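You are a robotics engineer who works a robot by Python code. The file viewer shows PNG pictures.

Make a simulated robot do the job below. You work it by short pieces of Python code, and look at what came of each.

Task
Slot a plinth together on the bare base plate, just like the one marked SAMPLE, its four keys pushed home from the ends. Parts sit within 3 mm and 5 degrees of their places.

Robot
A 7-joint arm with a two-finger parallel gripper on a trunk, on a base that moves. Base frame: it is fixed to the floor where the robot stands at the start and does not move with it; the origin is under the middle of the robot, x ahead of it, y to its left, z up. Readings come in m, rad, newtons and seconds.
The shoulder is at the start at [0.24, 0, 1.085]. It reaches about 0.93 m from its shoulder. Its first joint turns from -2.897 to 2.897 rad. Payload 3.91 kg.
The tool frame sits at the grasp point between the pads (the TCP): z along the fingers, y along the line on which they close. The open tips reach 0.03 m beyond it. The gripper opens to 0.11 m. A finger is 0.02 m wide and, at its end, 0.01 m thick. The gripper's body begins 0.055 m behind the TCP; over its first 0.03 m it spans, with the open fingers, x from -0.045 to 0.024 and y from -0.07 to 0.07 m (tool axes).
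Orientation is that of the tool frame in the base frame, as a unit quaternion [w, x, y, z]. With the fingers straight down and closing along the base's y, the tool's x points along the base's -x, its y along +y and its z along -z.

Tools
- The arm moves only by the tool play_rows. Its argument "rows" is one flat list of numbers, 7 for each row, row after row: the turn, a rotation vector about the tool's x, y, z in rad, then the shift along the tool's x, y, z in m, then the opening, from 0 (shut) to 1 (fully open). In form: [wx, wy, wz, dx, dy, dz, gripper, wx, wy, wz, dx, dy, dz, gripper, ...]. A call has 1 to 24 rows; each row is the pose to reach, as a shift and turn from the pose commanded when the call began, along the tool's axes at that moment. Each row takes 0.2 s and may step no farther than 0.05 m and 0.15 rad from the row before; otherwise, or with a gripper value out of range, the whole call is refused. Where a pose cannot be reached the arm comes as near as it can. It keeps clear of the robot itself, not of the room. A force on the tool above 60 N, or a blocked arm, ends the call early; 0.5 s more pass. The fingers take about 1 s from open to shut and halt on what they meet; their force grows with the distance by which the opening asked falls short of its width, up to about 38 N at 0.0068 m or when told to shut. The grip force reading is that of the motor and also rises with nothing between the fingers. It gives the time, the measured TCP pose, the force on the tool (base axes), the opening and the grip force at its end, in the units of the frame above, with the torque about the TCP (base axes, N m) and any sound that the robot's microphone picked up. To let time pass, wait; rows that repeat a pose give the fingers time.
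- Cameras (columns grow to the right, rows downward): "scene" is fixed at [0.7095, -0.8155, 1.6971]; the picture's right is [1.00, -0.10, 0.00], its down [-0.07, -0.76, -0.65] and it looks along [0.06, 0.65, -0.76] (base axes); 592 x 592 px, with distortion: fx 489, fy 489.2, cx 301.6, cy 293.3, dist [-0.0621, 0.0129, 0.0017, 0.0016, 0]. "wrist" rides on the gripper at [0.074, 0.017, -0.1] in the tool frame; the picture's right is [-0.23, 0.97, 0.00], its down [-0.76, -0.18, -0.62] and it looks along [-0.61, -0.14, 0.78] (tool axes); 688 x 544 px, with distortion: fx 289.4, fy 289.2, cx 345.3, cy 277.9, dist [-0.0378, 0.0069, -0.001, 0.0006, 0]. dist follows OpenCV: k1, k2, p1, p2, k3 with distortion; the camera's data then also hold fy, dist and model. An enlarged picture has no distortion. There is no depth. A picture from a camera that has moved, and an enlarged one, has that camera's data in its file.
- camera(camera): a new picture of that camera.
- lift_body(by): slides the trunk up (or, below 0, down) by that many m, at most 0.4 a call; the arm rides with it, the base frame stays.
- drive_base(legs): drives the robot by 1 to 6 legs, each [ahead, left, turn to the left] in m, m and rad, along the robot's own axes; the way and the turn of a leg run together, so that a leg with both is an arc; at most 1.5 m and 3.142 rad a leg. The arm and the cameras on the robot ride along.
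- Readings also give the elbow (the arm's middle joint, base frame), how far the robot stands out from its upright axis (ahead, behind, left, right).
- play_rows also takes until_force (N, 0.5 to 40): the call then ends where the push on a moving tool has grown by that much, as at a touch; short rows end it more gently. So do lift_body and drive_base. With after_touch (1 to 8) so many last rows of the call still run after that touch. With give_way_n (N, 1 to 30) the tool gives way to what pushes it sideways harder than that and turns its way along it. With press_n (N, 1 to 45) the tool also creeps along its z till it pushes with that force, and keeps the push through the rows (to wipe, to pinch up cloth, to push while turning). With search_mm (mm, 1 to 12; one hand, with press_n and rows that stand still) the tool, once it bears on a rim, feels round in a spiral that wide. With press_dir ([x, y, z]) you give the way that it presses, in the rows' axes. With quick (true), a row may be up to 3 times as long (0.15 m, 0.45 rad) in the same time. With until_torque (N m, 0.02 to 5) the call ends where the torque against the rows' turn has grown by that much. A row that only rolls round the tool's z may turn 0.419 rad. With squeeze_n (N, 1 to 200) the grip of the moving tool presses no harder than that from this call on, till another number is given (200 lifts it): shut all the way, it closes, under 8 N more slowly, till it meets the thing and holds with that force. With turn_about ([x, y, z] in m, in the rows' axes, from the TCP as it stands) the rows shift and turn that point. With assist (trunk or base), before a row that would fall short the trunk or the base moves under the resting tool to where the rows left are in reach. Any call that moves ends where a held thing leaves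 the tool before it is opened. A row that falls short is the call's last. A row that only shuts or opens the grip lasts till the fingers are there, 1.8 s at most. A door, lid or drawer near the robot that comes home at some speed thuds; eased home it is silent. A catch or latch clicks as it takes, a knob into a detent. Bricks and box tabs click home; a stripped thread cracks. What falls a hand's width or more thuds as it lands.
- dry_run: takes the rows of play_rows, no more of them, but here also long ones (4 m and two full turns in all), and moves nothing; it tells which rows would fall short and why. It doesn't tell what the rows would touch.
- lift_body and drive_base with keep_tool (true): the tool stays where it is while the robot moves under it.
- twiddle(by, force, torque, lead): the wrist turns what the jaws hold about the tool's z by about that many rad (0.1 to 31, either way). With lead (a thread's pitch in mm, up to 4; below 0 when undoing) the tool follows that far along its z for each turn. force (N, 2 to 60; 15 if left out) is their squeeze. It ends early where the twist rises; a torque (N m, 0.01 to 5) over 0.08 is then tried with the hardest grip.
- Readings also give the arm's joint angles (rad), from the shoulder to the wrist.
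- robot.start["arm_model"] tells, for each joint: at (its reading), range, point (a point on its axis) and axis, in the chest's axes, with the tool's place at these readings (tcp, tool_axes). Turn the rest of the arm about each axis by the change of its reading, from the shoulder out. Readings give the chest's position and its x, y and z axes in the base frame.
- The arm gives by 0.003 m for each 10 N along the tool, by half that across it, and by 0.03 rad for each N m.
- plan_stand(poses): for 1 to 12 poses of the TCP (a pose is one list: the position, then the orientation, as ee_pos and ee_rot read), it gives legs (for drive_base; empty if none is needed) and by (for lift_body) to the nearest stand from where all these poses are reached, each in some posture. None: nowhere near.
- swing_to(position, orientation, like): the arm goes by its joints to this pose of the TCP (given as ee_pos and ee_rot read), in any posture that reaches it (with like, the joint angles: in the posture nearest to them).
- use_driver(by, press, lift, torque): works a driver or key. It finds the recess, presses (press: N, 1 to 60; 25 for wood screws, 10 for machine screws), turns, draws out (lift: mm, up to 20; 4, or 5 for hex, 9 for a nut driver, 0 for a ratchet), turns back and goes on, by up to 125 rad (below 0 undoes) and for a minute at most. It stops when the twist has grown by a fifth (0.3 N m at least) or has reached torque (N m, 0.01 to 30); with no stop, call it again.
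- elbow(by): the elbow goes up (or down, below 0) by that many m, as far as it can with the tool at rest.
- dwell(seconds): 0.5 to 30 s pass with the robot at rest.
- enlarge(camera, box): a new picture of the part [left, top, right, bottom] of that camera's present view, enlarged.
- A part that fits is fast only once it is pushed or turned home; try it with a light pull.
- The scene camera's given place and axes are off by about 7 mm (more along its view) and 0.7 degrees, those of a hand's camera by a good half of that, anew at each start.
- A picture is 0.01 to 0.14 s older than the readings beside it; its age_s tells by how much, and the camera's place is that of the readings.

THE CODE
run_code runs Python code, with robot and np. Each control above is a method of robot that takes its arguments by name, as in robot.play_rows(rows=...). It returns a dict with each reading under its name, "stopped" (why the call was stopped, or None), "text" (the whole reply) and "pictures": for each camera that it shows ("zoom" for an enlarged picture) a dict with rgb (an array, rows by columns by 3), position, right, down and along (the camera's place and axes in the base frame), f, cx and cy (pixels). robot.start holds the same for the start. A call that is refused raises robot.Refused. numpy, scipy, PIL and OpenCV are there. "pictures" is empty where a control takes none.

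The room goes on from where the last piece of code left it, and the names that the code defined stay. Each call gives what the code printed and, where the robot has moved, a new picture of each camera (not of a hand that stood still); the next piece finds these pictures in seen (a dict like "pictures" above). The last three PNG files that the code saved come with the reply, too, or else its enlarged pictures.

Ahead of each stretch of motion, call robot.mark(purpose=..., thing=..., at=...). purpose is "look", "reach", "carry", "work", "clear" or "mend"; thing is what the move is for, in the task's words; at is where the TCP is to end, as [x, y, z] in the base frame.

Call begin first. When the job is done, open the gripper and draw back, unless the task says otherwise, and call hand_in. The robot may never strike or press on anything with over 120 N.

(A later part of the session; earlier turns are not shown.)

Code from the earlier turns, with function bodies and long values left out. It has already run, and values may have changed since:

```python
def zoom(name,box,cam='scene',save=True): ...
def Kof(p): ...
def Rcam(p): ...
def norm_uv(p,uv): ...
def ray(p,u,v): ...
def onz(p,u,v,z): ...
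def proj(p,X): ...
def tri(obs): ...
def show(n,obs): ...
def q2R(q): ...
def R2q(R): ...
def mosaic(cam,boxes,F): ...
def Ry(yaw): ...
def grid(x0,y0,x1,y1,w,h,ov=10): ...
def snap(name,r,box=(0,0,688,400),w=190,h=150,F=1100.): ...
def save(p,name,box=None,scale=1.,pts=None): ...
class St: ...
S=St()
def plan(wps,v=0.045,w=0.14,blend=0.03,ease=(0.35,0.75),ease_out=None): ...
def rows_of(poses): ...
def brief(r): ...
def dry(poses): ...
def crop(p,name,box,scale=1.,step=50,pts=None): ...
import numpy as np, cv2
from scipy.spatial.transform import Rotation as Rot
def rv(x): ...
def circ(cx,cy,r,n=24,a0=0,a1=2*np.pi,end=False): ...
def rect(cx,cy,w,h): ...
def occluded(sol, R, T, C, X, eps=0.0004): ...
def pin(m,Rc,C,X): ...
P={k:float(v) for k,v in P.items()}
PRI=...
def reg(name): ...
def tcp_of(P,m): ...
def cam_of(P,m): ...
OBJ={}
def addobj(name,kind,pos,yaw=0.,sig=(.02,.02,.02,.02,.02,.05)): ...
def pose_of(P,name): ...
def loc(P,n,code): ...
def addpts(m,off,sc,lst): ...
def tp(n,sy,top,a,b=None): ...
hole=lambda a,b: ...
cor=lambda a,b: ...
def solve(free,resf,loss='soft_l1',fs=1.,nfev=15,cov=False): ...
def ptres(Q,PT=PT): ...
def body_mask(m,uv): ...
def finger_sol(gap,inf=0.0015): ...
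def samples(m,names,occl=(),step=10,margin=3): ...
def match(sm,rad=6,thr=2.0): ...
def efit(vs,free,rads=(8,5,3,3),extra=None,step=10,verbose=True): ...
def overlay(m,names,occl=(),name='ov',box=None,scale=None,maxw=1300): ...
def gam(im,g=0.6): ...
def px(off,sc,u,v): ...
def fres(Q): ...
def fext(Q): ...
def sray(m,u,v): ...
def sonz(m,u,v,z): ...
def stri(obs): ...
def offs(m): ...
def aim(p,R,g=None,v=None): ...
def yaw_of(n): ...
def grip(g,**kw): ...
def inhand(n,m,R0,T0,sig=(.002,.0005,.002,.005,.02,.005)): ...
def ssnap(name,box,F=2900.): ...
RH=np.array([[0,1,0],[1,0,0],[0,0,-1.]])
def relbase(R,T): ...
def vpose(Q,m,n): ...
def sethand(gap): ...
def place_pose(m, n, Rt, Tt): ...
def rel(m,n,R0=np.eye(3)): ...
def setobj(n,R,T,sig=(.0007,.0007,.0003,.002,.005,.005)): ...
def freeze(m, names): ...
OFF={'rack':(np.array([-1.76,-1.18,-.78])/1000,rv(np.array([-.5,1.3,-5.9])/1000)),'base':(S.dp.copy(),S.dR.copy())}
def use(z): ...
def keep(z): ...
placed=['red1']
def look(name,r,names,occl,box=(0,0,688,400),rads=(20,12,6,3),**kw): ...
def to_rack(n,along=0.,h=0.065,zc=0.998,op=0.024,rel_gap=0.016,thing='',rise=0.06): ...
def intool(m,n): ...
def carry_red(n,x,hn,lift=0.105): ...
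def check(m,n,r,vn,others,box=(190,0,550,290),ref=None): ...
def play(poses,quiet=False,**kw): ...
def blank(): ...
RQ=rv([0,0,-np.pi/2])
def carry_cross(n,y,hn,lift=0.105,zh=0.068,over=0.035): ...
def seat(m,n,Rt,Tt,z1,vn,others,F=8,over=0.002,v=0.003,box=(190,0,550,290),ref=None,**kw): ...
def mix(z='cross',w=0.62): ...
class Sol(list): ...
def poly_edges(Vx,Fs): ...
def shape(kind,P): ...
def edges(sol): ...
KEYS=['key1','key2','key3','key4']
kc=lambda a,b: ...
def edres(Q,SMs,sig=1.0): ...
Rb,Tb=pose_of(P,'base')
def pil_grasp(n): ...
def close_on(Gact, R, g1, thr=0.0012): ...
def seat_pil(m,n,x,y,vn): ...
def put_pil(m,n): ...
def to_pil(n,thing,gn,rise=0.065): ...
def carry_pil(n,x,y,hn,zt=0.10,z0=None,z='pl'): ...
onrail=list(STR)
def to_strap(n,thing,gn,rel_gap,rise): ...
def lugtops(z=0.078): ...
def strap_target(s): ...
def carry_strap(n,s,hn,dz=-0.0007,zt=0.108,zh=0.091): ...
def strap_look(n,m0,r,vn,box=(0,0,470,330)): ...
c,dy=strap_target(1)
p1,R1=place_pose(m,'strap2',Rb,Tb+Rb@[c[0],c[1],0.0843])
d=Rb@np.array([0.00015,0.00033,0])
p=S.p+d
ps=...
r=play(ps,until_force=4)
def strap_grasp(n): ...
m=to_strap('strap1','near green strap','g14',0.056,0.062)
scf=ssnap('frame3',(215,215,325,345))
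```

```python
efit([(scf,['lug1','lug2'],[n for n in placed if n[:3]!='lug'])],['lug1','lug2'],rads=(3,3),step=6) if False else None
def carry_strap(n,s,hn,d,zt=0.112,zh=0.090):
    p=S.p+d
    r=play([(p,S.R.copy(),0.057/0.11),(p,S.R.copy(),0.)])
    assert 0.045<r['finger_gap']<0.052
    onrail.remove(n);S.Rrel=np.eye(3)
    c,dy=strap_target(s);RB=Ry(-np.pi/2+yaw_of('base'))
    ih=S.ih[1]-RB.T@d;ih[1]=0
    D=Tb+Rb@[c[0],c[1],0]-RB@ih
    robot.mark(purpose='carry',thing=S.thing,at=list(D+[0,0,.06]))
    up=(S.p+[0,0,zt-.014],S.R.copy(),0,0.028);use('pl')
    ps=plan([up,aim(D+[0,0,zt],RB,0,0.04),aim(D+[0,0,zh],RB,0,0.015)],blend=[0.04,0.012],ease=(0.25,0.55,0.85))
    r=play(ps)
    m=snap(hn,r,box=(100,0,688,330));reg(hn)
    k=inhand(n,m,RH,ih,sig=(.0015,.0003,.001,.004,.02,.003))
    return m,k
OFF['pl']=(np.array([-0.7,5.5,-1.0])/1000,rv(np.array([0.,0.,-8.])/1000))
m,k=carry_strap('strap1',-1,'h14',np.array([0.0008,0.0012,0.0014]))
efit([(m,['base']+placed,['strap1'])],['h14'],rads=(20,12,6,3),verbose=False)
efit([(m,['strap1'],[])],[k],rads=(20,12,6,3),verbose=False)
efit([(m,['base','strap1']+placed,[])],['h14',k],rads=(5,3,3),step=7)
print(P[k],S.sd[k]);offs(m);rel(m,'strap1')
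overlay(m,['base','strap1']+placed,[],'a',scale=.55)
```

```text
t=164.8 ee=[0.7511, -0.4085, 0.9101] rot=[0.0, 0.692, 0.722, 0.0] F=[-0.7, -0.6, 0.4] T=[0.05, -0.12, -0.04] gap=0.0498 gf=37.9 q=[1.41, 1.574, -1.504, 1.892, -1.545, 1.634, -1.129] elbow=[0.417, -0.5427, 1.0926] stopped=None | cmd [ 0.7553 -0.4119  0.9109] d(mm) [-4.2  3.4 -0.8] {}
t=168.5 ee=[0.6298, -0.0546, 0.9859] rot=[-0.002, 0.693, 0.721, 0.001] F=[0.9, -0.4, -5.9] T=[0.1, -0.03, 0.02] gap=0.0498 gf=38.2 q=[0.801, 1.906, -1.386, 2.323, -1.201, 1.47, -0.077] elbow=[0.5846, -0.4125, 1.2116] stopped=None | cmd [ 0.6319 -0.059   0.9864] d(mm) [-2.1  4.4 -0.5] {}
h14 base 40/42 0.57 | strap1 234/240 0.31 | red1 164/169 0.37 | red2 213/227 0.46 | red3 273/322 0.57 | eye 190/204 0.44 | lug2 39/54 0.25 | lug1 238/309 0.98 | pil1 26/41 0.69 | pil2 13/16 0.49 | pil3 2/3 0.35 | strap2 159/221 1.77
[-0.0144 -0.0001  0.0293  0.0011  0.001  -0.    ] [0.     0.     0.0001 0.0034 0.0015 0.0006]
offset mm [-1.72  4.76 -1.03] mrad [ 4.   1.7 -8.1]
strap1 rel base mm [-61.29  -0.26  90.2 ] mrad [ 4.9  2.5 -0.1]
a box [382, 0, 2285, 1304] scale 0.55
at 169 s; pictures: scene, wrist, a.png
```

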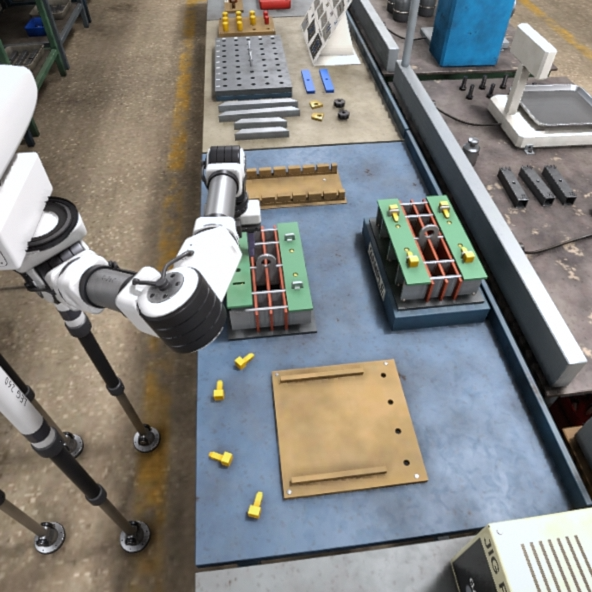

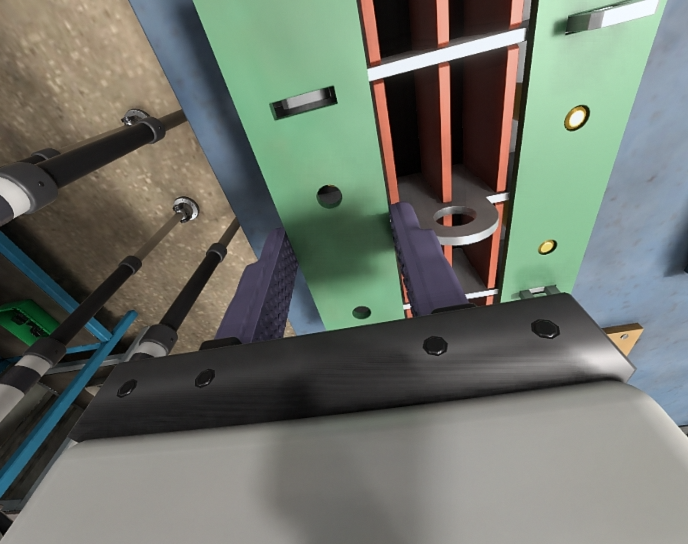

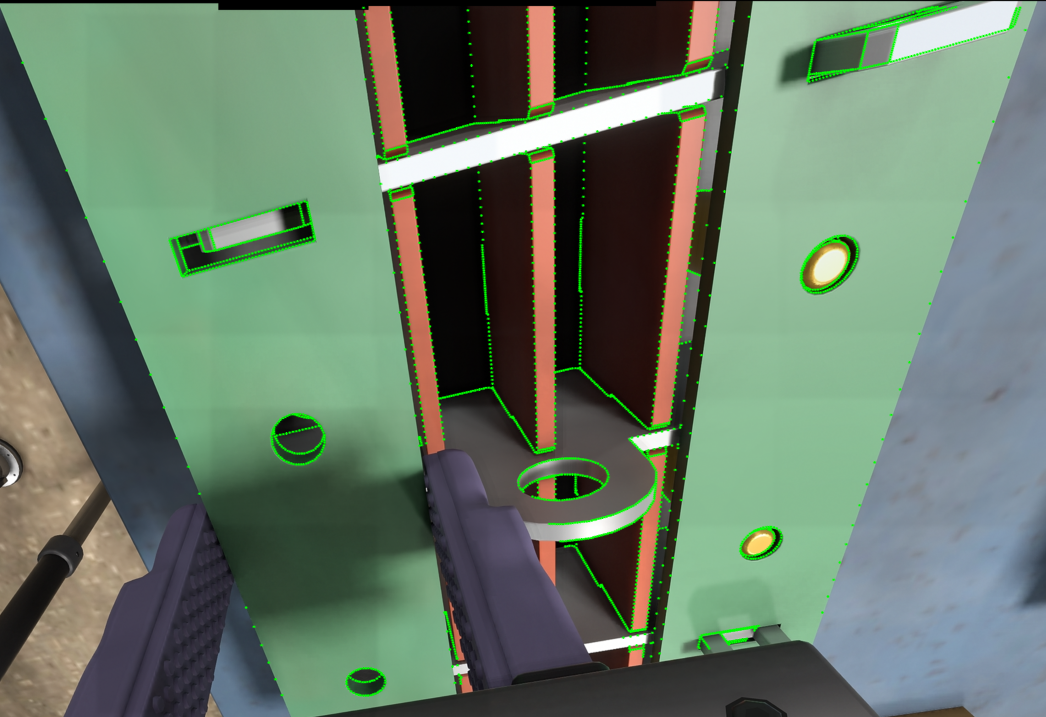

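```python
for n in ['lug1','lug2']:
    R,T=pose_of(P,n);setobj(n,R,T,sig=(.0005,.0005,.0002,.002,.005,.003))
efit([(m,['base','strap1']+placed,[]),(scf,placed,['base'])],['h14','lug1','lug2','strap2','pil1','pil2'],rads=(4,3,3),step=7)
for n in ['lug1','lug2','strap2','pil1','pil2']: rel(scf,n,RQ if n[:3]=='lug' else np.eye(3))
for k_,v in lugtops().items(): print(k_,v*1000)
offs(m);rel(m,'strap1')
mix('pl',.85)
c,dy=strap_target(-1);print(c,dy)
R,T=vpose(P,m,'strap1');Rt,pt=tcp_of(P,m)
p1=pt+(Tb+Rb@[c[0],c[1],0.0845]-T)
ps=plan([(p1-S.dp,None,None,0.004)],ease=(),ease_out=(0.5,))
r=play(ps)
m=strap_look('strap1',m,r,'j14',box=(190,0,688,330))
overlay(m,['base','strap1']+placed,[],'a',scale=.55)
```

```text
h14 base 40/42 0.17 | strap1 234/240 0.30 | red1 164/169 0.50 | red2 210/224 0.47 | red3 267/318 0.48 | eye 192/205 0.33 | lug2 45/45 0.20 | lug1 268/338 0.40 | pil1 28/41 0.23 | pil2 14/16 0.31 | pil3 2/3 0.45 | strap2 183/216 0.50
scene_frame3 red1 151/257 0.21 | red2 109/223 0.13 | red3 138/231 0.13 | eye 165/204 0.22 | lug2 174/222 0.20 | lug1 189/233 0.24 | plain2 65/79 0.09 | plain1 132/187 0.13 | pil1 2/10 0.92 | pil2 4/11 0.84 | pil3 29/68 0.54 | pil4 19/59 0.24 | strap2 129/246 0.21
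lug1 rel base mm [-0.21 75.58  0.21] mrad [3.5 0.3 1.5]
lug2 rel base mm [ -0.13 -74.87   0.34] mrad [-0.8  0.4  1.5]
strap2 rel base mm [60.25 -0.01 60.42] mrad [ 0.5 -2.   2. ]
pil1 rel base mm [60.38 37.19  0.03] mrad [ 0.2  0.  -0. ]
pil2 rel base mm [ 60.08 -37.75   0.02] mrad [ 0.   0.1 -0. ]
('lug1', -1) [-60.1841  75.218   78.2311]
('lug1', 1) [59.8157 75.3995 78.1978]
('lug2', -1) [-60.1014 -74.9028  78.3603]
('lug2', 1) [ 59.8985 -74.7257  78.3168]
offset mm [-1.75  4.62 -1.25] mrad [ 4.1  0.4 -7.8]
strap1 rel base mm [-61.29  -0.39  89.98] mrad [4.9 1.2 0.2]
[-0.0601  0.0002  0.06  ] 0.0005516704034926045
t=169.1 ee=[0.6321, -0.0547, 0.9796] rot=[-0.002, 0.693, 0.721, 0.0] F=[0.0, -0.3, -5.8] T=[0.09, 0.0, 0.0] gap=0.0498 gf=37.9 q=[0.798, 1.901, -1.401, 2.323, -1.215, 1.463, -0.077] elbow=[0.5879, -0.4152, 1.2136] stopped=None | cmd [ 0.6329 -0.0585  0.9809] d(mm) [-0.8  3.8 -1.3] {}
j14 base 39/41 0.16 | strap1 225/240 0.44 | red1 139/169 0.57 | red2 207/224 0.44 | red3 269/310 0.53 | eye 183/197 0.38 | lug2 23/23 0.16 | lug1 290/345 0.44 | pil1 29/43 0.29 | pil2 14/15 0.26 | pil3 8/9 0.70 | strap2 175/203 0.55
in hand [-0.0144 -0.0001  0.0293  0.0011  0.0009 -0.0001]
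offset mm [-0.78  4.16 -1.25] mrad [ 2.9  1.2 -8.2]
strap1 rel base mm [-59.4   -0.52  84.44] mrad [ 3.6  2.2 -0.1]
a box [21, 0, 1959, 1304] scale 0.55
at 169 s; pictures: scene, wrist, a.png
```

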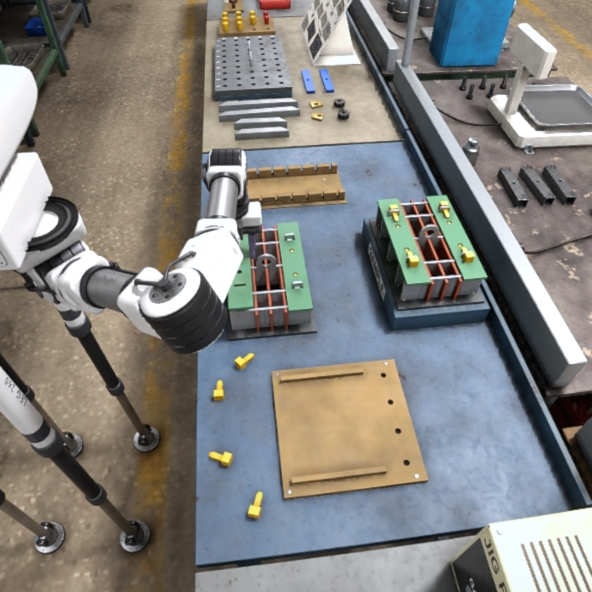

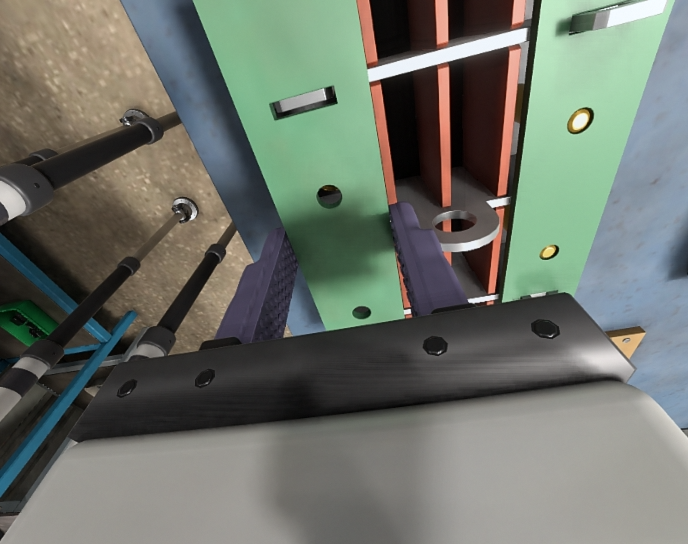

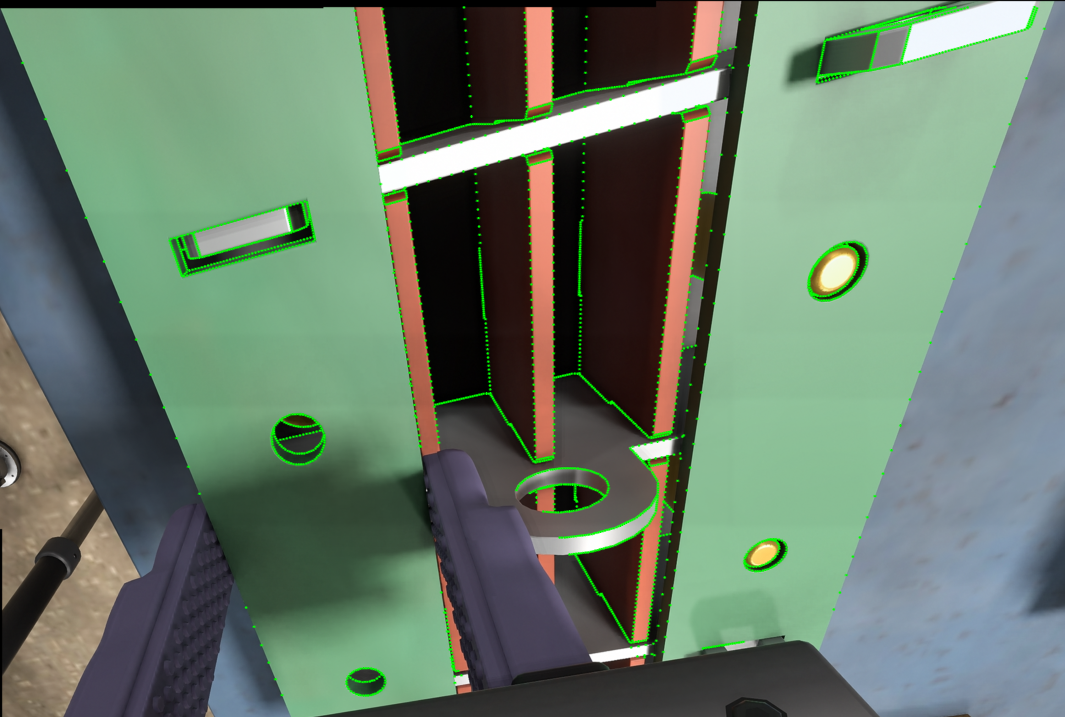

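```python
d=Rb@np.array([-0.0006,0.00068,0])
p=S.p+d
ps=plan([(p+[0,0,-.0008],None,None,0.002),(p+[0,0,-.006],None,None,0.002),(p+[0,0,-.025],None,None,0.004)],blend=0,ease=(0.6,),ease_out=(0.5,))
r=play(ps,until_force=4.5)
m=strap_look('strap1',m,r,'i14',box=(190,0,688,330))
overlay(m,['base','strap1']+placed,[],'a',scale=.55)
```

```text
t=171.5 ee=[0.6309, -0.0535, 0.9582] rot=[-0.001, 0.693, 0.721, 0.0] F=[0.1, -0.9, -5.7] T=[0.07, -0.04, -0.01] gap=0.0498 gf=38.0 q=[0.784, 1.881, -1.461, 2.34, -1.271, 1.429, -0.059] elbow=[0.593, -0.4115, 1.2047] stopped=stopped in row 9: the force on the tool changed by as much as was asked; the commanded pose now lies on the row's line, as far along as the tool got | cmd [ 0.6322 -0.0579  0.9595] d(mm) [-1.3  4.4 -1.3] {}
i14 base 34/41 0.22 | strap1 136/140 0.36 | red1 144/147 0.46 | red2 207/231 0.50 | red3 239/283 0.48 | eye 189/205 0.39 | lug2 7/7 0.77 | lug1 388/420 0.62 | pil1 32/46 0.79 | pil2 12/13 0.65 | pil3 22/32 1.17 | pil4 10/10 1.53 | strap2 148/170 0.73
in hand [-0.0143 -0.0001  0.0292  0.0013  0.0009  0.0003]
offset mm [-0.69  4.52 -2.32] mrad [ 4.7 -0.1 -6.7]
strap1 rel base mm [-59.8    0.67  62.04] mrad [5.3 0.9 1. ]
a box [21, 0, 1992, 1304] scale 0.55
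at 172 s; pictures: scene, wrist, a.png
```

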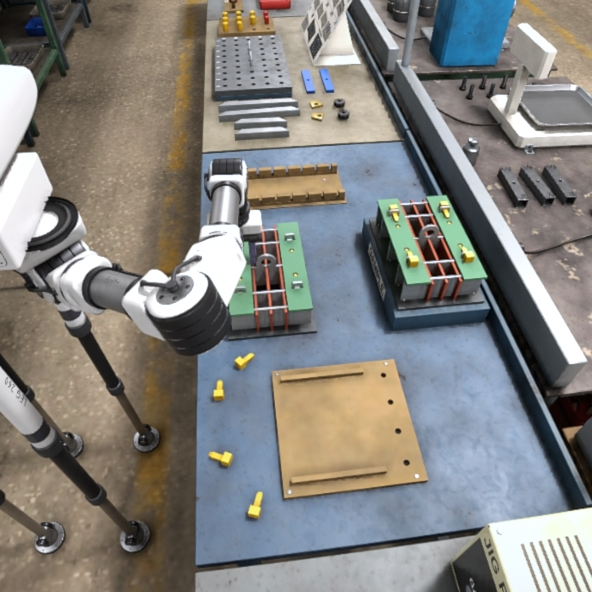

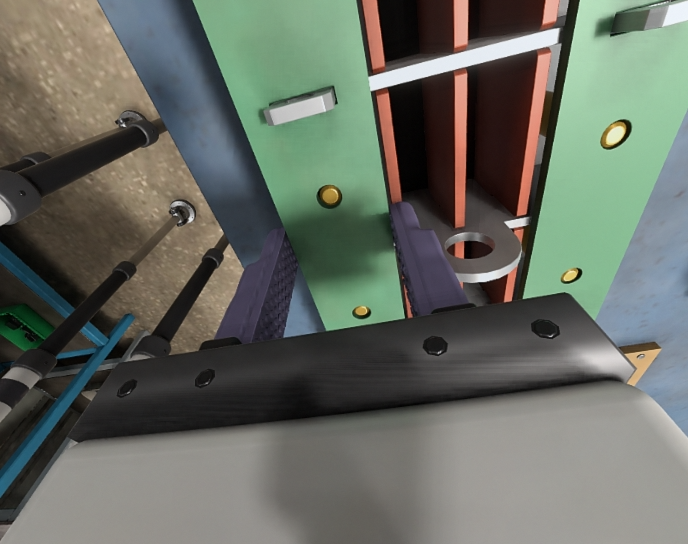

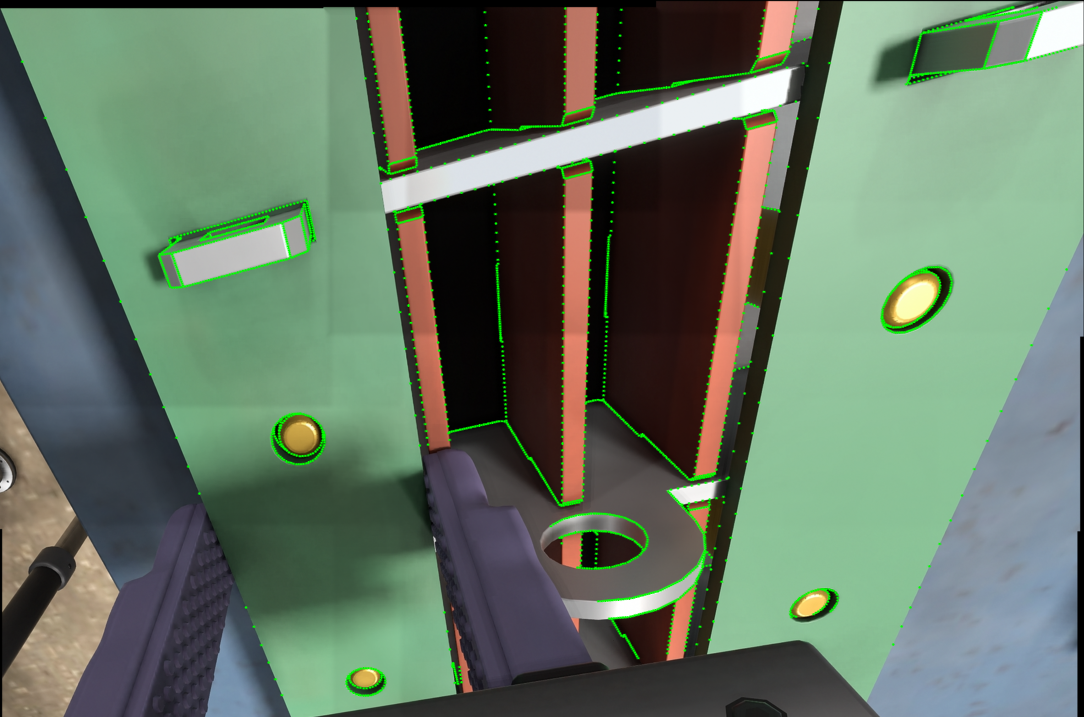

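```python
setobj('strap1',Rb,Tb+Rb@[-.0599,.0006,.0602],sig=(.0007,.0007,.001,.005,.01,.005));placed.append('strap1')
ontable=list(KEYS)
def key_grasp(n,front):
    R,T=pose_of(P,n);hd=yaw_of(n)+np.pi/2
    RK_=Ry(hd-np.pi) if front else Ry(hd)
    return T+R@[0,-(0.0063 if front else 0.0047),0.034],RK_
def key_path(n,front,rel_gap,rise,back=None):
    cur=S.p.copy();G,RK_=key_grasp(n,front);use('keys')
    top=cur+[0,0,rise]
    if back is not None: top=top+back
    return plan([(top,None,rel_gap,0.035),aim([G[0],G[1],top[2]-0.012],RK_,0.034),aim(G,RK_,0.034,0.033)],blend=[0.025,0.04]),G
OFF['keys']=(np.array([-3.2,4.0,-0.3])/1000,rv(np.array([1.,-1.,-7.])/1000))
ps,G=key_path('key1',False,0.056,0.062);print(len(ps),G)
sub=ps[::2]+[ps[-1]]
print(robot.dry_run(rows=rows_of(sub))['text']);blank()
```

```text
23 [ 0.6255 -0.2797  0.8923]
every row is in reach
at 172 s; pictures: scene, wrist, a.png
```

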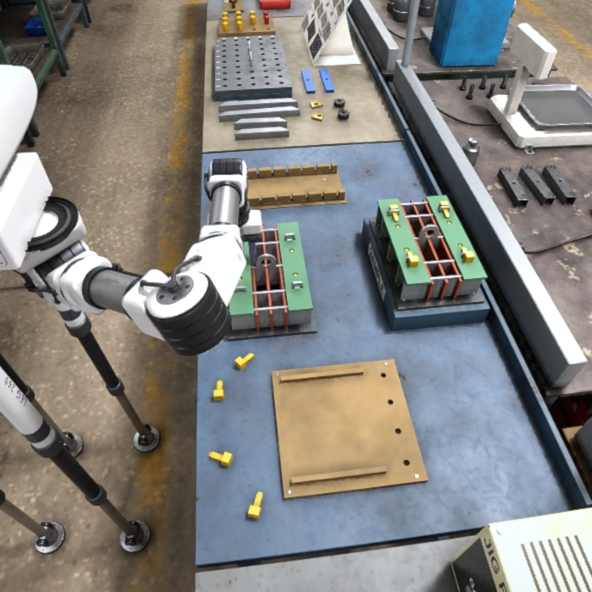

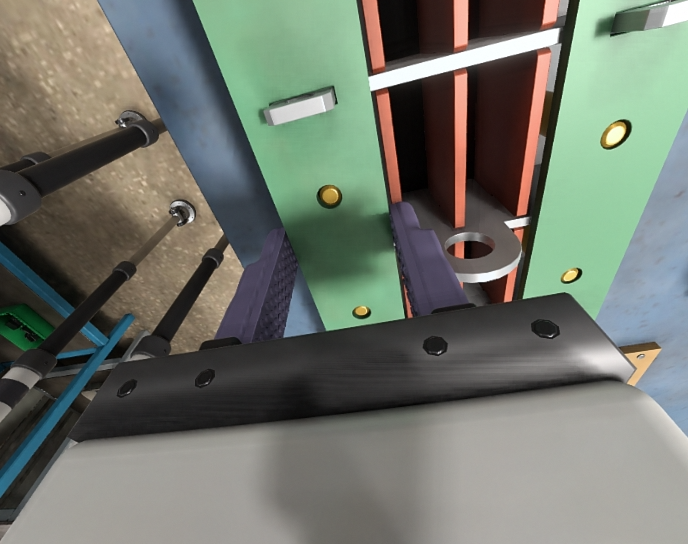

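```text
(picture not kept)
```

```python
RHB=RH@rv([0,0,np.pi])
def key_intool(m,n,front):
    Rt,pt=tcp_of(P,m);R,T=pose_of(P,n);R0=RH if front else RHB
    print(n,'in tool mm',np.round(Rt.T@(T-pt)*1000,2),'mrad',np.round(Rot.from_matrix(Rt.T@R@R0.T).as_rotvec()*1000,1));return Rt.T@R,Rt.T@(T-pt)
def to_key(n,front,thing,gn,rel_gap,rise,back=None,also=[]):
    robot.mark(purpose='clear',thing=S.thing,at=list(S.p+[0,0,rise]))
    grip(rel_gap)
    ps,G=key_path(n,front,rel_gap,rise,back);S.thing=thing
    robot.mark(purpose='reach',thing=thing,at=list(G))
    r=play(ps)
    m=snap(gn,r,box=(0,0,688,330));reg(gn)
    efit([(m,ontable+also,[])],[gn],rads=(20,12,6,3),step=6);offs(m)
    S.ih=key_intool(m,n,front);return m
m=to_key('key1',False,'first key','g15',0.056,0.062,also=['base']+placed)
overlay(m,ontable+['base']+placed,[],'a',scale=.55)
scf=ssnap('frame4',(215,215,325,345))
save(scf,'b',scale=1.3)
```

```text
t=172.3 ee=[0.631, -0.0535, 0.9583] rot=[-0.002, 0.693, 0.721, 0.001] F=[-0.3, 0.1, -0.5] T=[-0.04, -0.03, 0.01] gap=0.0555 gf=0.3 q=[0.784, 1.881, -1.463, 2.339, -1.272, 1.429, -0.059] elbow=[0.593, -0.4115, 1.2047] stopped=None | cmd [ 0.6322 -0.0579  0.9595] d(mm) [-1.2  4.4 -1.2] {'mean force': [-0.31, -0.43, -1.72]}
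t=177.3 ee=[0.6264, -0.2797, 0.8917] rot=[0.0, -0.35, 0.937, -0.002] F=[0.3, -0.9, -0.4] T=[0.01, -0.04, 0.03] gap=0.0336 gf=0.1 q=[1.489, 1.504, -1.52, 2.44, -1.578, 1.656, -2.909] elbow=[0.3864, -0.5467, 1.0666] stopped=None | cmd [ 0.6287 -0.2837  0.8926] d(mm) [-2.3  4.  -0.9] {}
g15 key1 185/210 0.49 | key2 391/405 0.53 | base 20/32 0.99 | plain1 33/34 1.19
offset mm [-1.88  4.82 -1.77] mrad [-0.8 -2.7 -9.2]
key1 in tool mm [-3.13  0.35 32.53] mrad [-2.9  0.8 -2.2]
a box [748, 149, 2575, 1327] scale 0.55
at 177 s; pictures: scene, wrist, a.png, b.png
```

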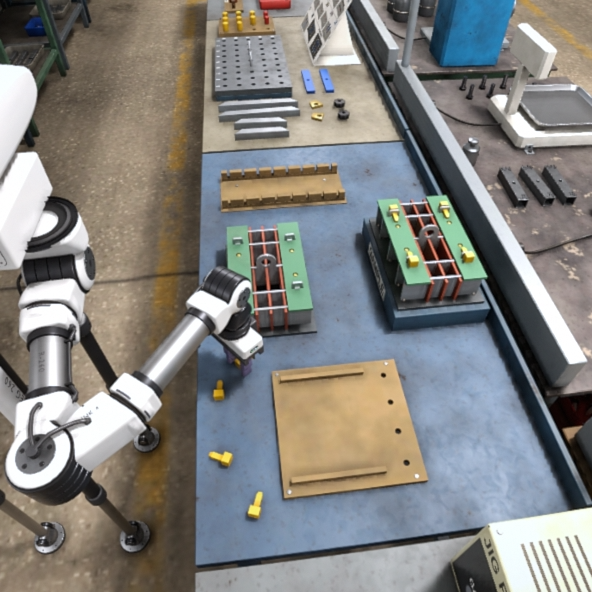

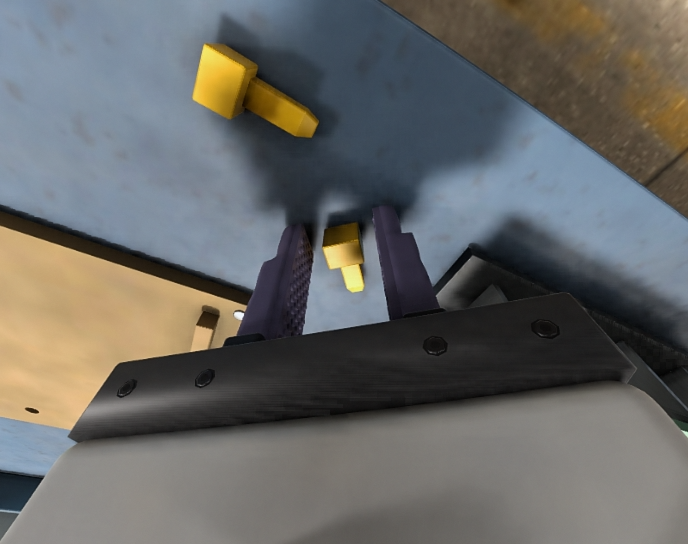

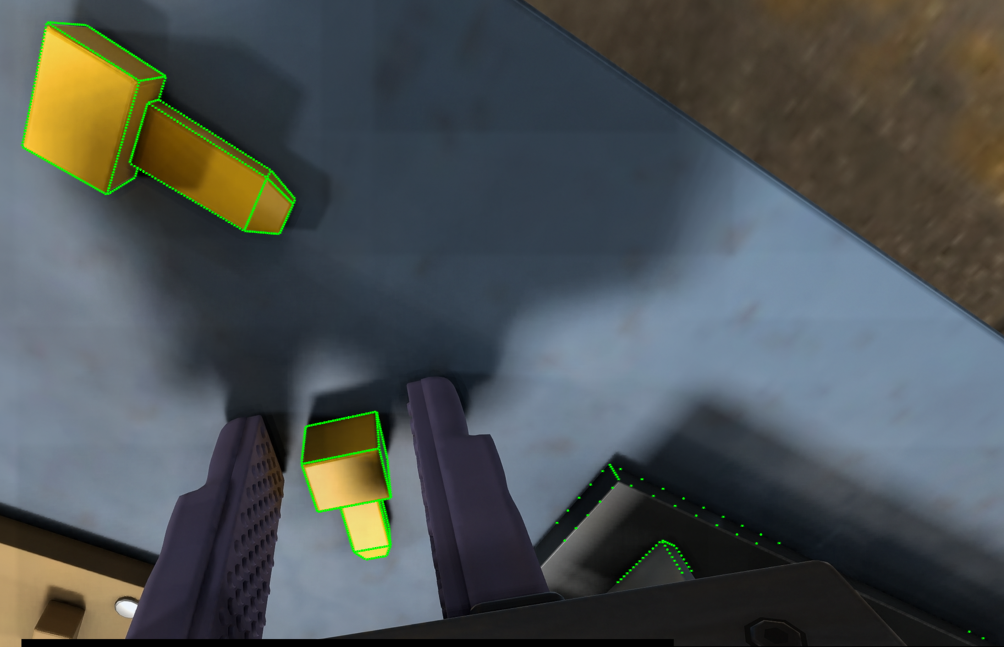

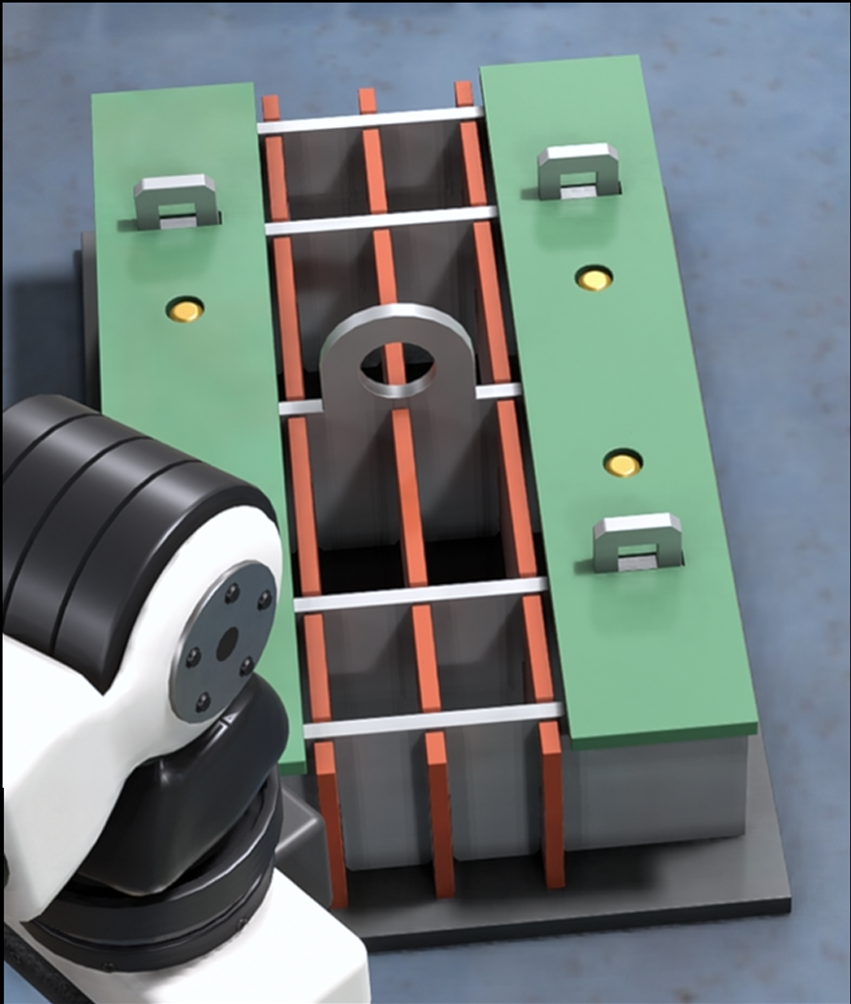

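```python
efit([(scf,['strap1'],[n for n in placed if n!='strap1'])],['strap1'],rads=(5,3,3),step=6);rel(scf,'strap1')
def key_home(sx,sy):
    # head's bottom centre and orientation when the head meets the lug
    R,T=relbase(*pose_of(P,'lug1' if sy>0 else 'lug2'))
    a=[R@[0,s*.06,.07]+T for s in(-1,1)];c=max(a,key=lambda q:q[0]*sx)
    return np.array([c[0],c[1]+sy*(.0025+.007),0.066]),(rv([0,0,np.pi]) if sy>0 else np.eye(3))
def carry_key(n,front,sx,sy,hn,zt=0.108,lift=None):
    want=np.array([0.0063 if front else -0.0047,0,0.0337]);d=S.ih[1]-want
    Rt=S.dR@S.R
    if abs(d[0])>0.0009 or abs(d[1])>0.0012 or abs(d[2])>0.0015:
        p=S.p+Rt@d;r=play([(p,S.R.copy(),0.026/0.11),(p,S.R.copy(),0.)]);ih=want
    else:
        r=grip(0.);ih=S.ih[1]*[1,0,1]
    assert 0.014<r['finger_gap']<0.020
    ontable.remove(n)
    c,Rk=key_home(sx,sy);S.Rrel=Rk;RB=Ry(-np.pi/2+yaw_of('base'))
    D=Tb+Rb@c-RB@ih;Hv=D+Rb@[0,sy*0.034,0.004]
    robot.mark(purpose='carry',thing=S.thing,at=list(Hv))
    ztop=Tb[2]+zt+ih[2]
    up=(np.r_[S.p[:2],ztop-S.dp[2] if lift is None else S.p[2]+lift],S.R.copy(),0,0.04);use('pl')
    ps=plan([up,aim([Hv[0],Hv[1],ztop],RB,0),aim(Hv,RB,0,0.022)],blend=[0.04,0.025])
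    r=play(ps)
    m=snap(hn,r,box=(0,0,688,340));reg(hn)
    k=inhand(n,m,RH if front else RHB,ih,sig=(.0015,.0003,.0015,.003,.01,.003))
    efit([(m,['base']+placed,[n])],[hn],rads=(20,12,6,3),verbose=False)
    efit([(m,[n],placed)],[k],rads=(16,10,6,3),verbose=False,step=5)
    efit([(m,['base',n]+placed,[])],[hn,k],rads=(4,3,3),step=6)
    print(P[k],S.sd[k]);offs(m);rel(m,n,Rk);print('home',c*1000);return m
OFF['pl']=(np.array([-0.8,4.7,-1.2])/1000,rv(np.array([2.5,0.5,-7.5])/1000))
m=carry_key('key1',False,-1,1,'h15')
overlay(m,['base','key1']+placed,[],'a',box=(1000,650,1900,1350))
```

```text
scene_frame4 strap1 180/258 0.12
strap1 rel base mm [-59.72   0.65  60.23] mrad [0.1 2.8 0.7]
t=178.2 ee=[0.6239, -0.2801, 0.8925] rot=[0.0, -0.35, 0.937, -0.002] F=[-0.1, -0.2, 1.7] T=[-0.01, 0.02, -0.01] gap=0.0168 gf=38.0 q=[1.497, 1.506, -1.517, 2.445, -1.573, 1.658, -2.911] elbow=[0.3842, -0.5521, 1.0695] stopped=None | cmd [ 0.6273 -0.2845  0.8938] d(mm) [-3.4  4.4 -1.3] {}
t=183.2 ee=[0.6256, 0.0551, 0.9697] rot=[0.001, 0.692, 0.721, 0.002] F=[0.0, 1.1, -0.1] T=[-0.01, -0.01, -0.01] gap=0.0168 gf=38.3 q=[0.428, 1.85, -1.468, 2.164, -1.288, 1.496, 0.126] elbow=[0.651, -0.3078, 1.1929] stopped=None | cmd [0.6275 0.0505 0.9708] d(mm) [-1.9  4.6 -1.1] {}
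h15 base 95/96 0.52 | key1 70/73 0.10 | red1 129/148 0.27 | red2 266/288 0.38 | red3 292/315 0.41 | eye 26/37 0.45 | lug1 292/315 0.56 | plain2 202/210 0.40 | pil1 5/5 0.45 | strap2 175/175 0.67 | strap1 92/99 0.40
[-0.0057 -0.0001  0.0343  0.0001  0.0011 -0.0003] [0.0002 0.0001 0.0003 0.0029 0.003  0.0027]
offset mm [-0.67  4.35 -1.53] mrad [ 5.  -4.  -5.5]
key1 rel base mm [-60.01 117.45  69.05] mrad [ 3.1 -4.5  2.3]
home [-60.1864  84.7456  66.    ]
a box [1000, 650, 1900, 1350] scale 1.444
at 183 s; pictures: scene, wrist, a.png
```

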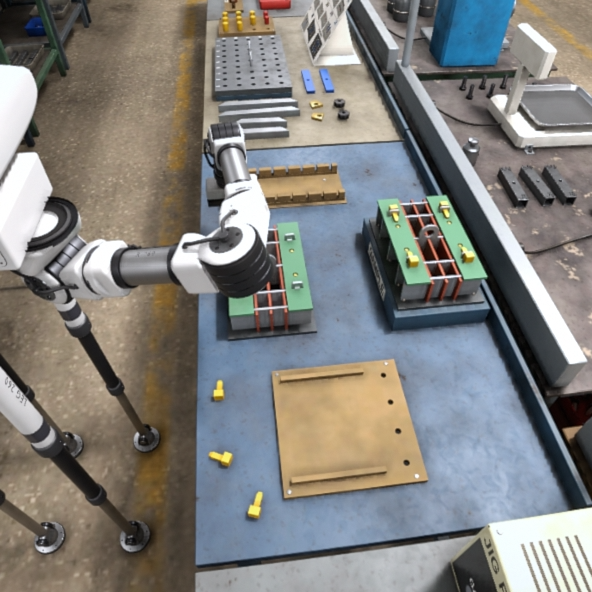

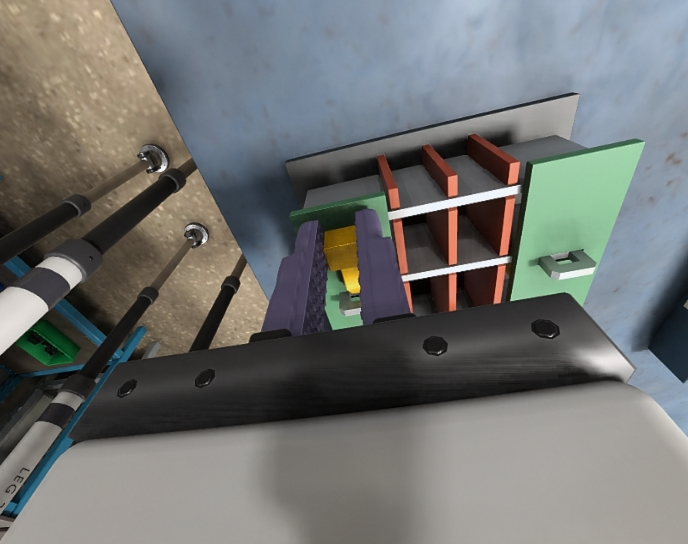

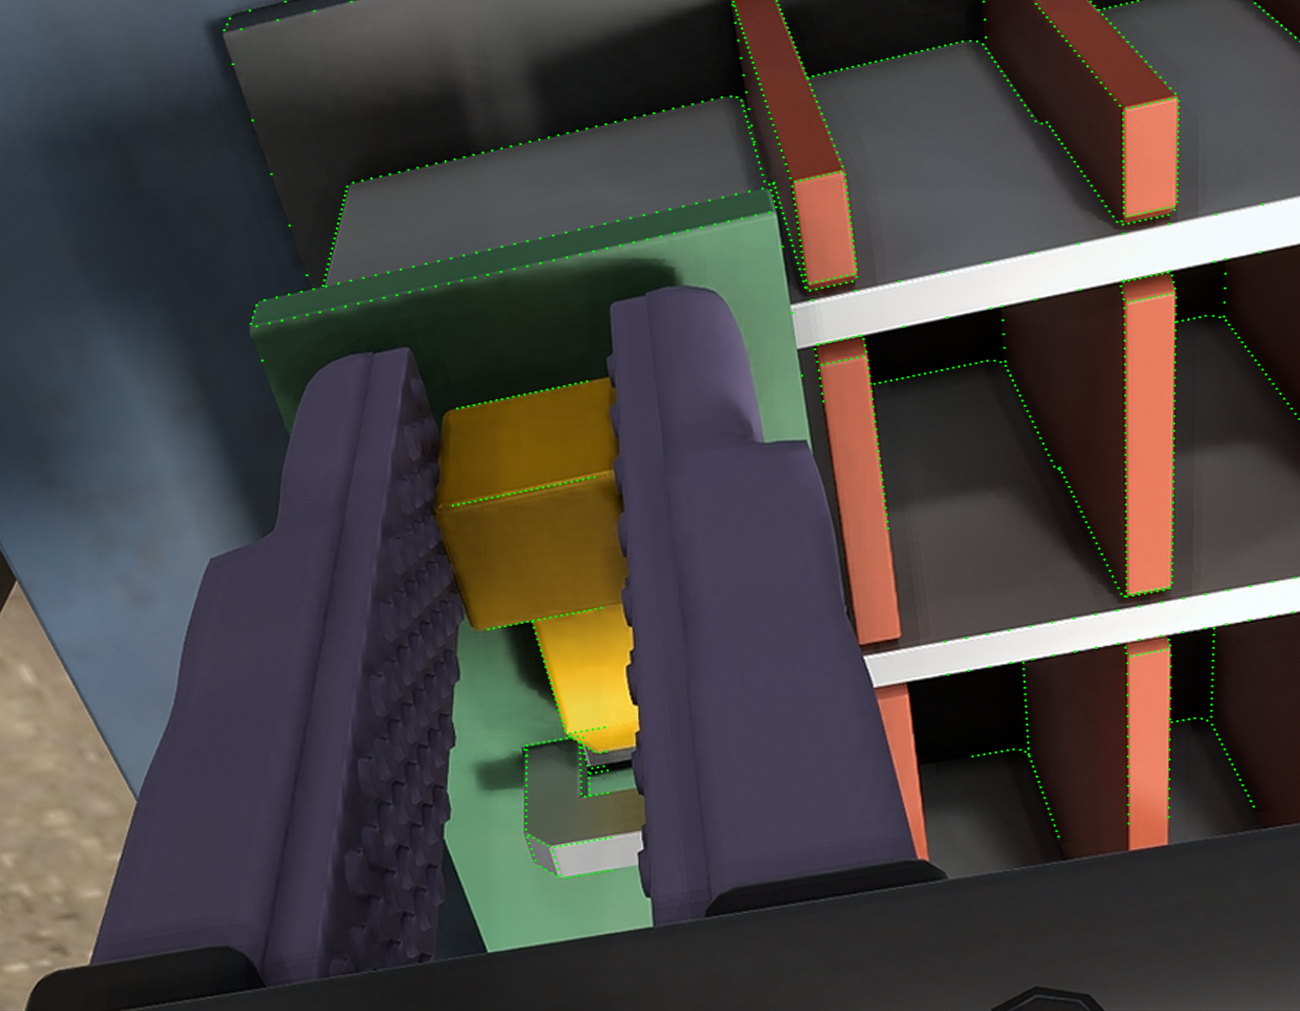

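```python
def push_key(m,n,sx,sy,vn,F=7,over=0.0015,w=0.75,zc=0.0002):
    mix('pl',w)
    c,Rk=key_home(sx,sy);R,T=vpose(P,m,n);Rt,pt=tcp_of(P,m)
    H_=pt+(Tb+Rb@c-T)+[0,0,zc]-S.dp
    robot.mark(purpose='work',thing=S.thing,at=list(H_+S.dp))
    ps=plan([(H_+Rb@[0,sy*0.0305,0],None,None,0.003),(H_+Rb@[0,sy*0.004,0],None,None,0.0045),(H_+Rb@[0,-sy*over,0],None,None,0.0025)],blend=0,ease=(),ease_out=(0.6,))
    r=play(ps,until_force=F)
    return key_check(m,n,r,vn,sx,sy)
def key_check(m,n,r,vn,sx,sy):
    m2=snap(vn,r,box=(0,0,688,340));reg(vn);k0=n+'@'+m['name']
    k=inhand(n,m2,OBJ[k0]['R0'],P[k0][:3]);P[k]=P[k0].copy();PRI[k]=(P[k0].copy(),np.array([.001,.0003,.0005,.003,.01,.003]))
    efit([(m2,['base']+placed,[n])],[vn],rads=(20,12,6,3),verbose=False)
    efit([(m2,[n],placed)],[k],rads=(10,6,3),verbose=False,step=5)
    efit([(m2,['base',n]+placed,[])],[vn,k],rads=(4,3),step=6)
    print('in hand',P[k]);rel(m2,n,S.Rrel);print('home',key_home(sx,sy)[0]*1000);return m2
m=push_key(m,'key1',-1,1,'i15')
overlay(m,['base','key1']+placed,[],'a',box=(1000,650,1900,1350))
```

```text
t=185.5 ee=[0.6286, 0.0223, 0.967] rot=[-0.001, 0.692, 0.722, 0.002] F=[0.2, 2.7, 3.9] T=[-0.02, 0.03, 0.0] gap=0.0168 gf=38.5 q=[0.534, 1.84, -1.452, 2.227, -1.29, 1.496, 0.086] elbow=[0.6404, -0.3412, 1.1882] stopped=None | cmd [0.6287 0.0162 0.9678] d(mm) [-0.1  6.1 -0.8] {}
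i15 base 99/104 0.56 | key1 68/69 0.09 | red1 210/230 0.58 | red2 362/373 0.54 | red3 387/414 0.58 | eye 41/47 0.28 | lug1 268/308 1.53 | plain2 95/101 0.48 | pil1 18/21 0.47 | pil3 6/6 1.06 | strap2 209/223 0.27 | strap1 101/102 2.22
in hand [-0.0058 -0.0001  0.0344  0.0001  0.0005 -0.0003]
key1 rel base mm [-60.14  84.24  66.08] mrad [ 1.5 -3.4  2.8]
home [-60.1864  84.7456  66.    ]
a box [1000, 650, 1900, 1350] scale 1.444
at 186 s; pictures: scene, wrist, a.png
```

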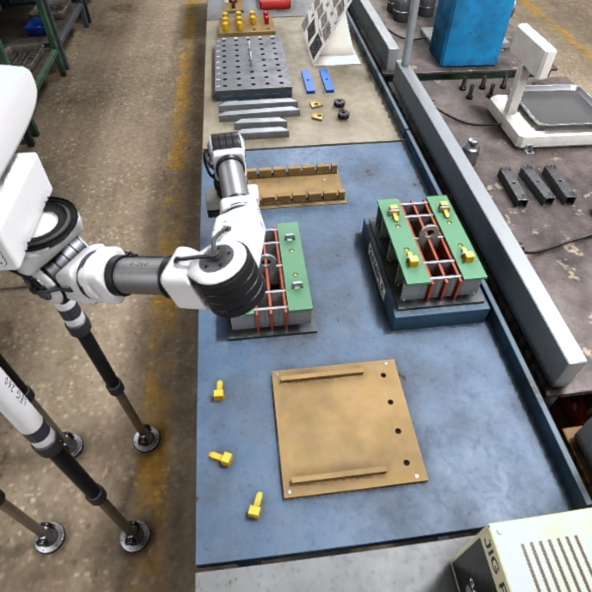

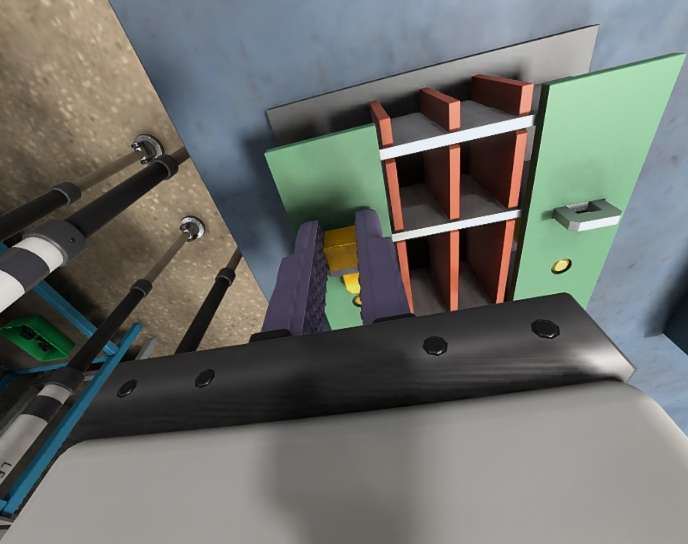

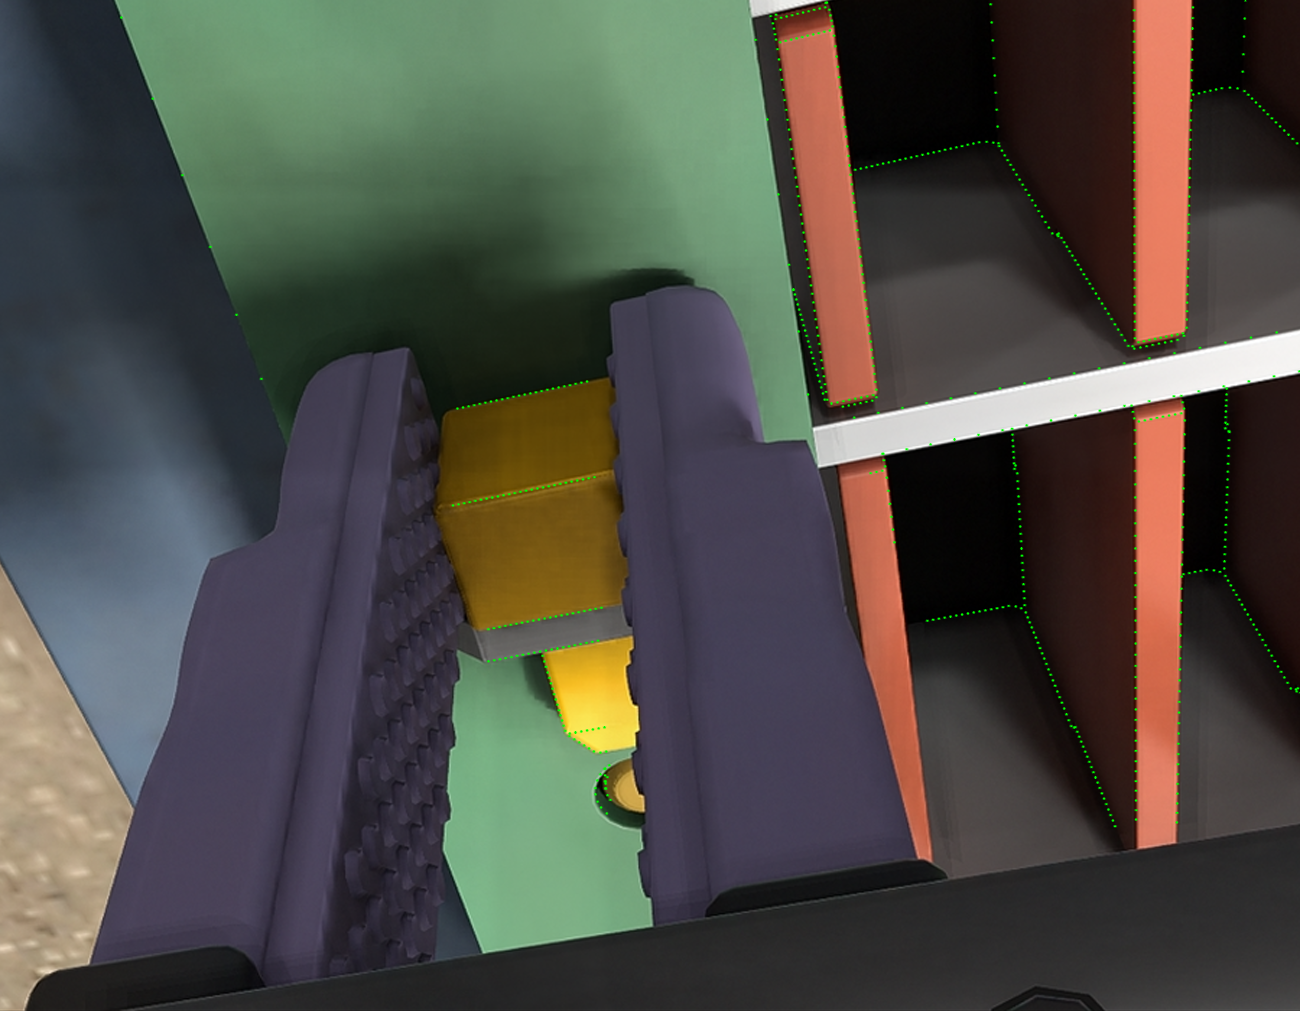

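```python
def put_key(m,n):
    R,T=vpose(P,m,n);setobj(n,R,T,sig=(.0007,.0007,.0005,.003,.003,.02));placed.append(n)
put_key(m,'key1')
OFF['keys']=(np.array([-3.4,4.2,-0.8])/1000,rv(np.array([0.5,-1.5,-7.])/1000))
m=to_key('key3',False,'second key','g16',0.028,0.052)
overlay(m,ontable,[],'a',scale=.55)
scf=ssnap('frame5',(215,215,325,345))
save(scf,'b',scale=1.3)
```

```text
t=186.7 ee=[0.6286, 0.0223, 0.967] rot=[0.0, 0.692, 0.721, 0.003] F=[-0.9, 0.3, -0.4] T=[0.01, -0.04, -0.02] gap=0.0279 gf=0.0 q=[0.532, 1.841, -1.452, 2.227, -1.29, 1.496, 0.087] elbow=[0.6404, -0.3412, 1.1882] stopped=None | cmd [0.6287 0.0162 0.9678] d(mm) [-0.1  6.1 -0.8] {'mean force': [0.09, 0.77, 0.25]}
t=191.2 ee=[0.606, -0.4751, 0.9069] rot=[-0.007, 0.98, -0.199, 0.01] F=[-4.5, -1.0, 44.0] T=[0.82, -0.37, 0.0] gap=0.0325 gf=0.1 q=[1.874, 1.679, -1.569, 2.166, -1.475, 1.491, 0.689] elbow=[0.2517, -0.5448, 1.1264] stopped=None | cmd [ 0.6126 -0.4811  0.893 ] d(mm) [-6.6  6.  13.9] {}
g16 key2 29/29 0.40 | key3 0/201 -1.00 | key4 196/242 0.56
offset mm [-5.65  6.26 13.1 ] mrad [  8.4 -24.1  -9.3]
key3 in tool mm [-2.68  1.8  47.83] mrad [-16.2 -17.9  -2.3]
a box [804, 0, 2091, 1327] scale 0.55
at 191 s; pictures: scene, wrist, a.png, b.png
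```

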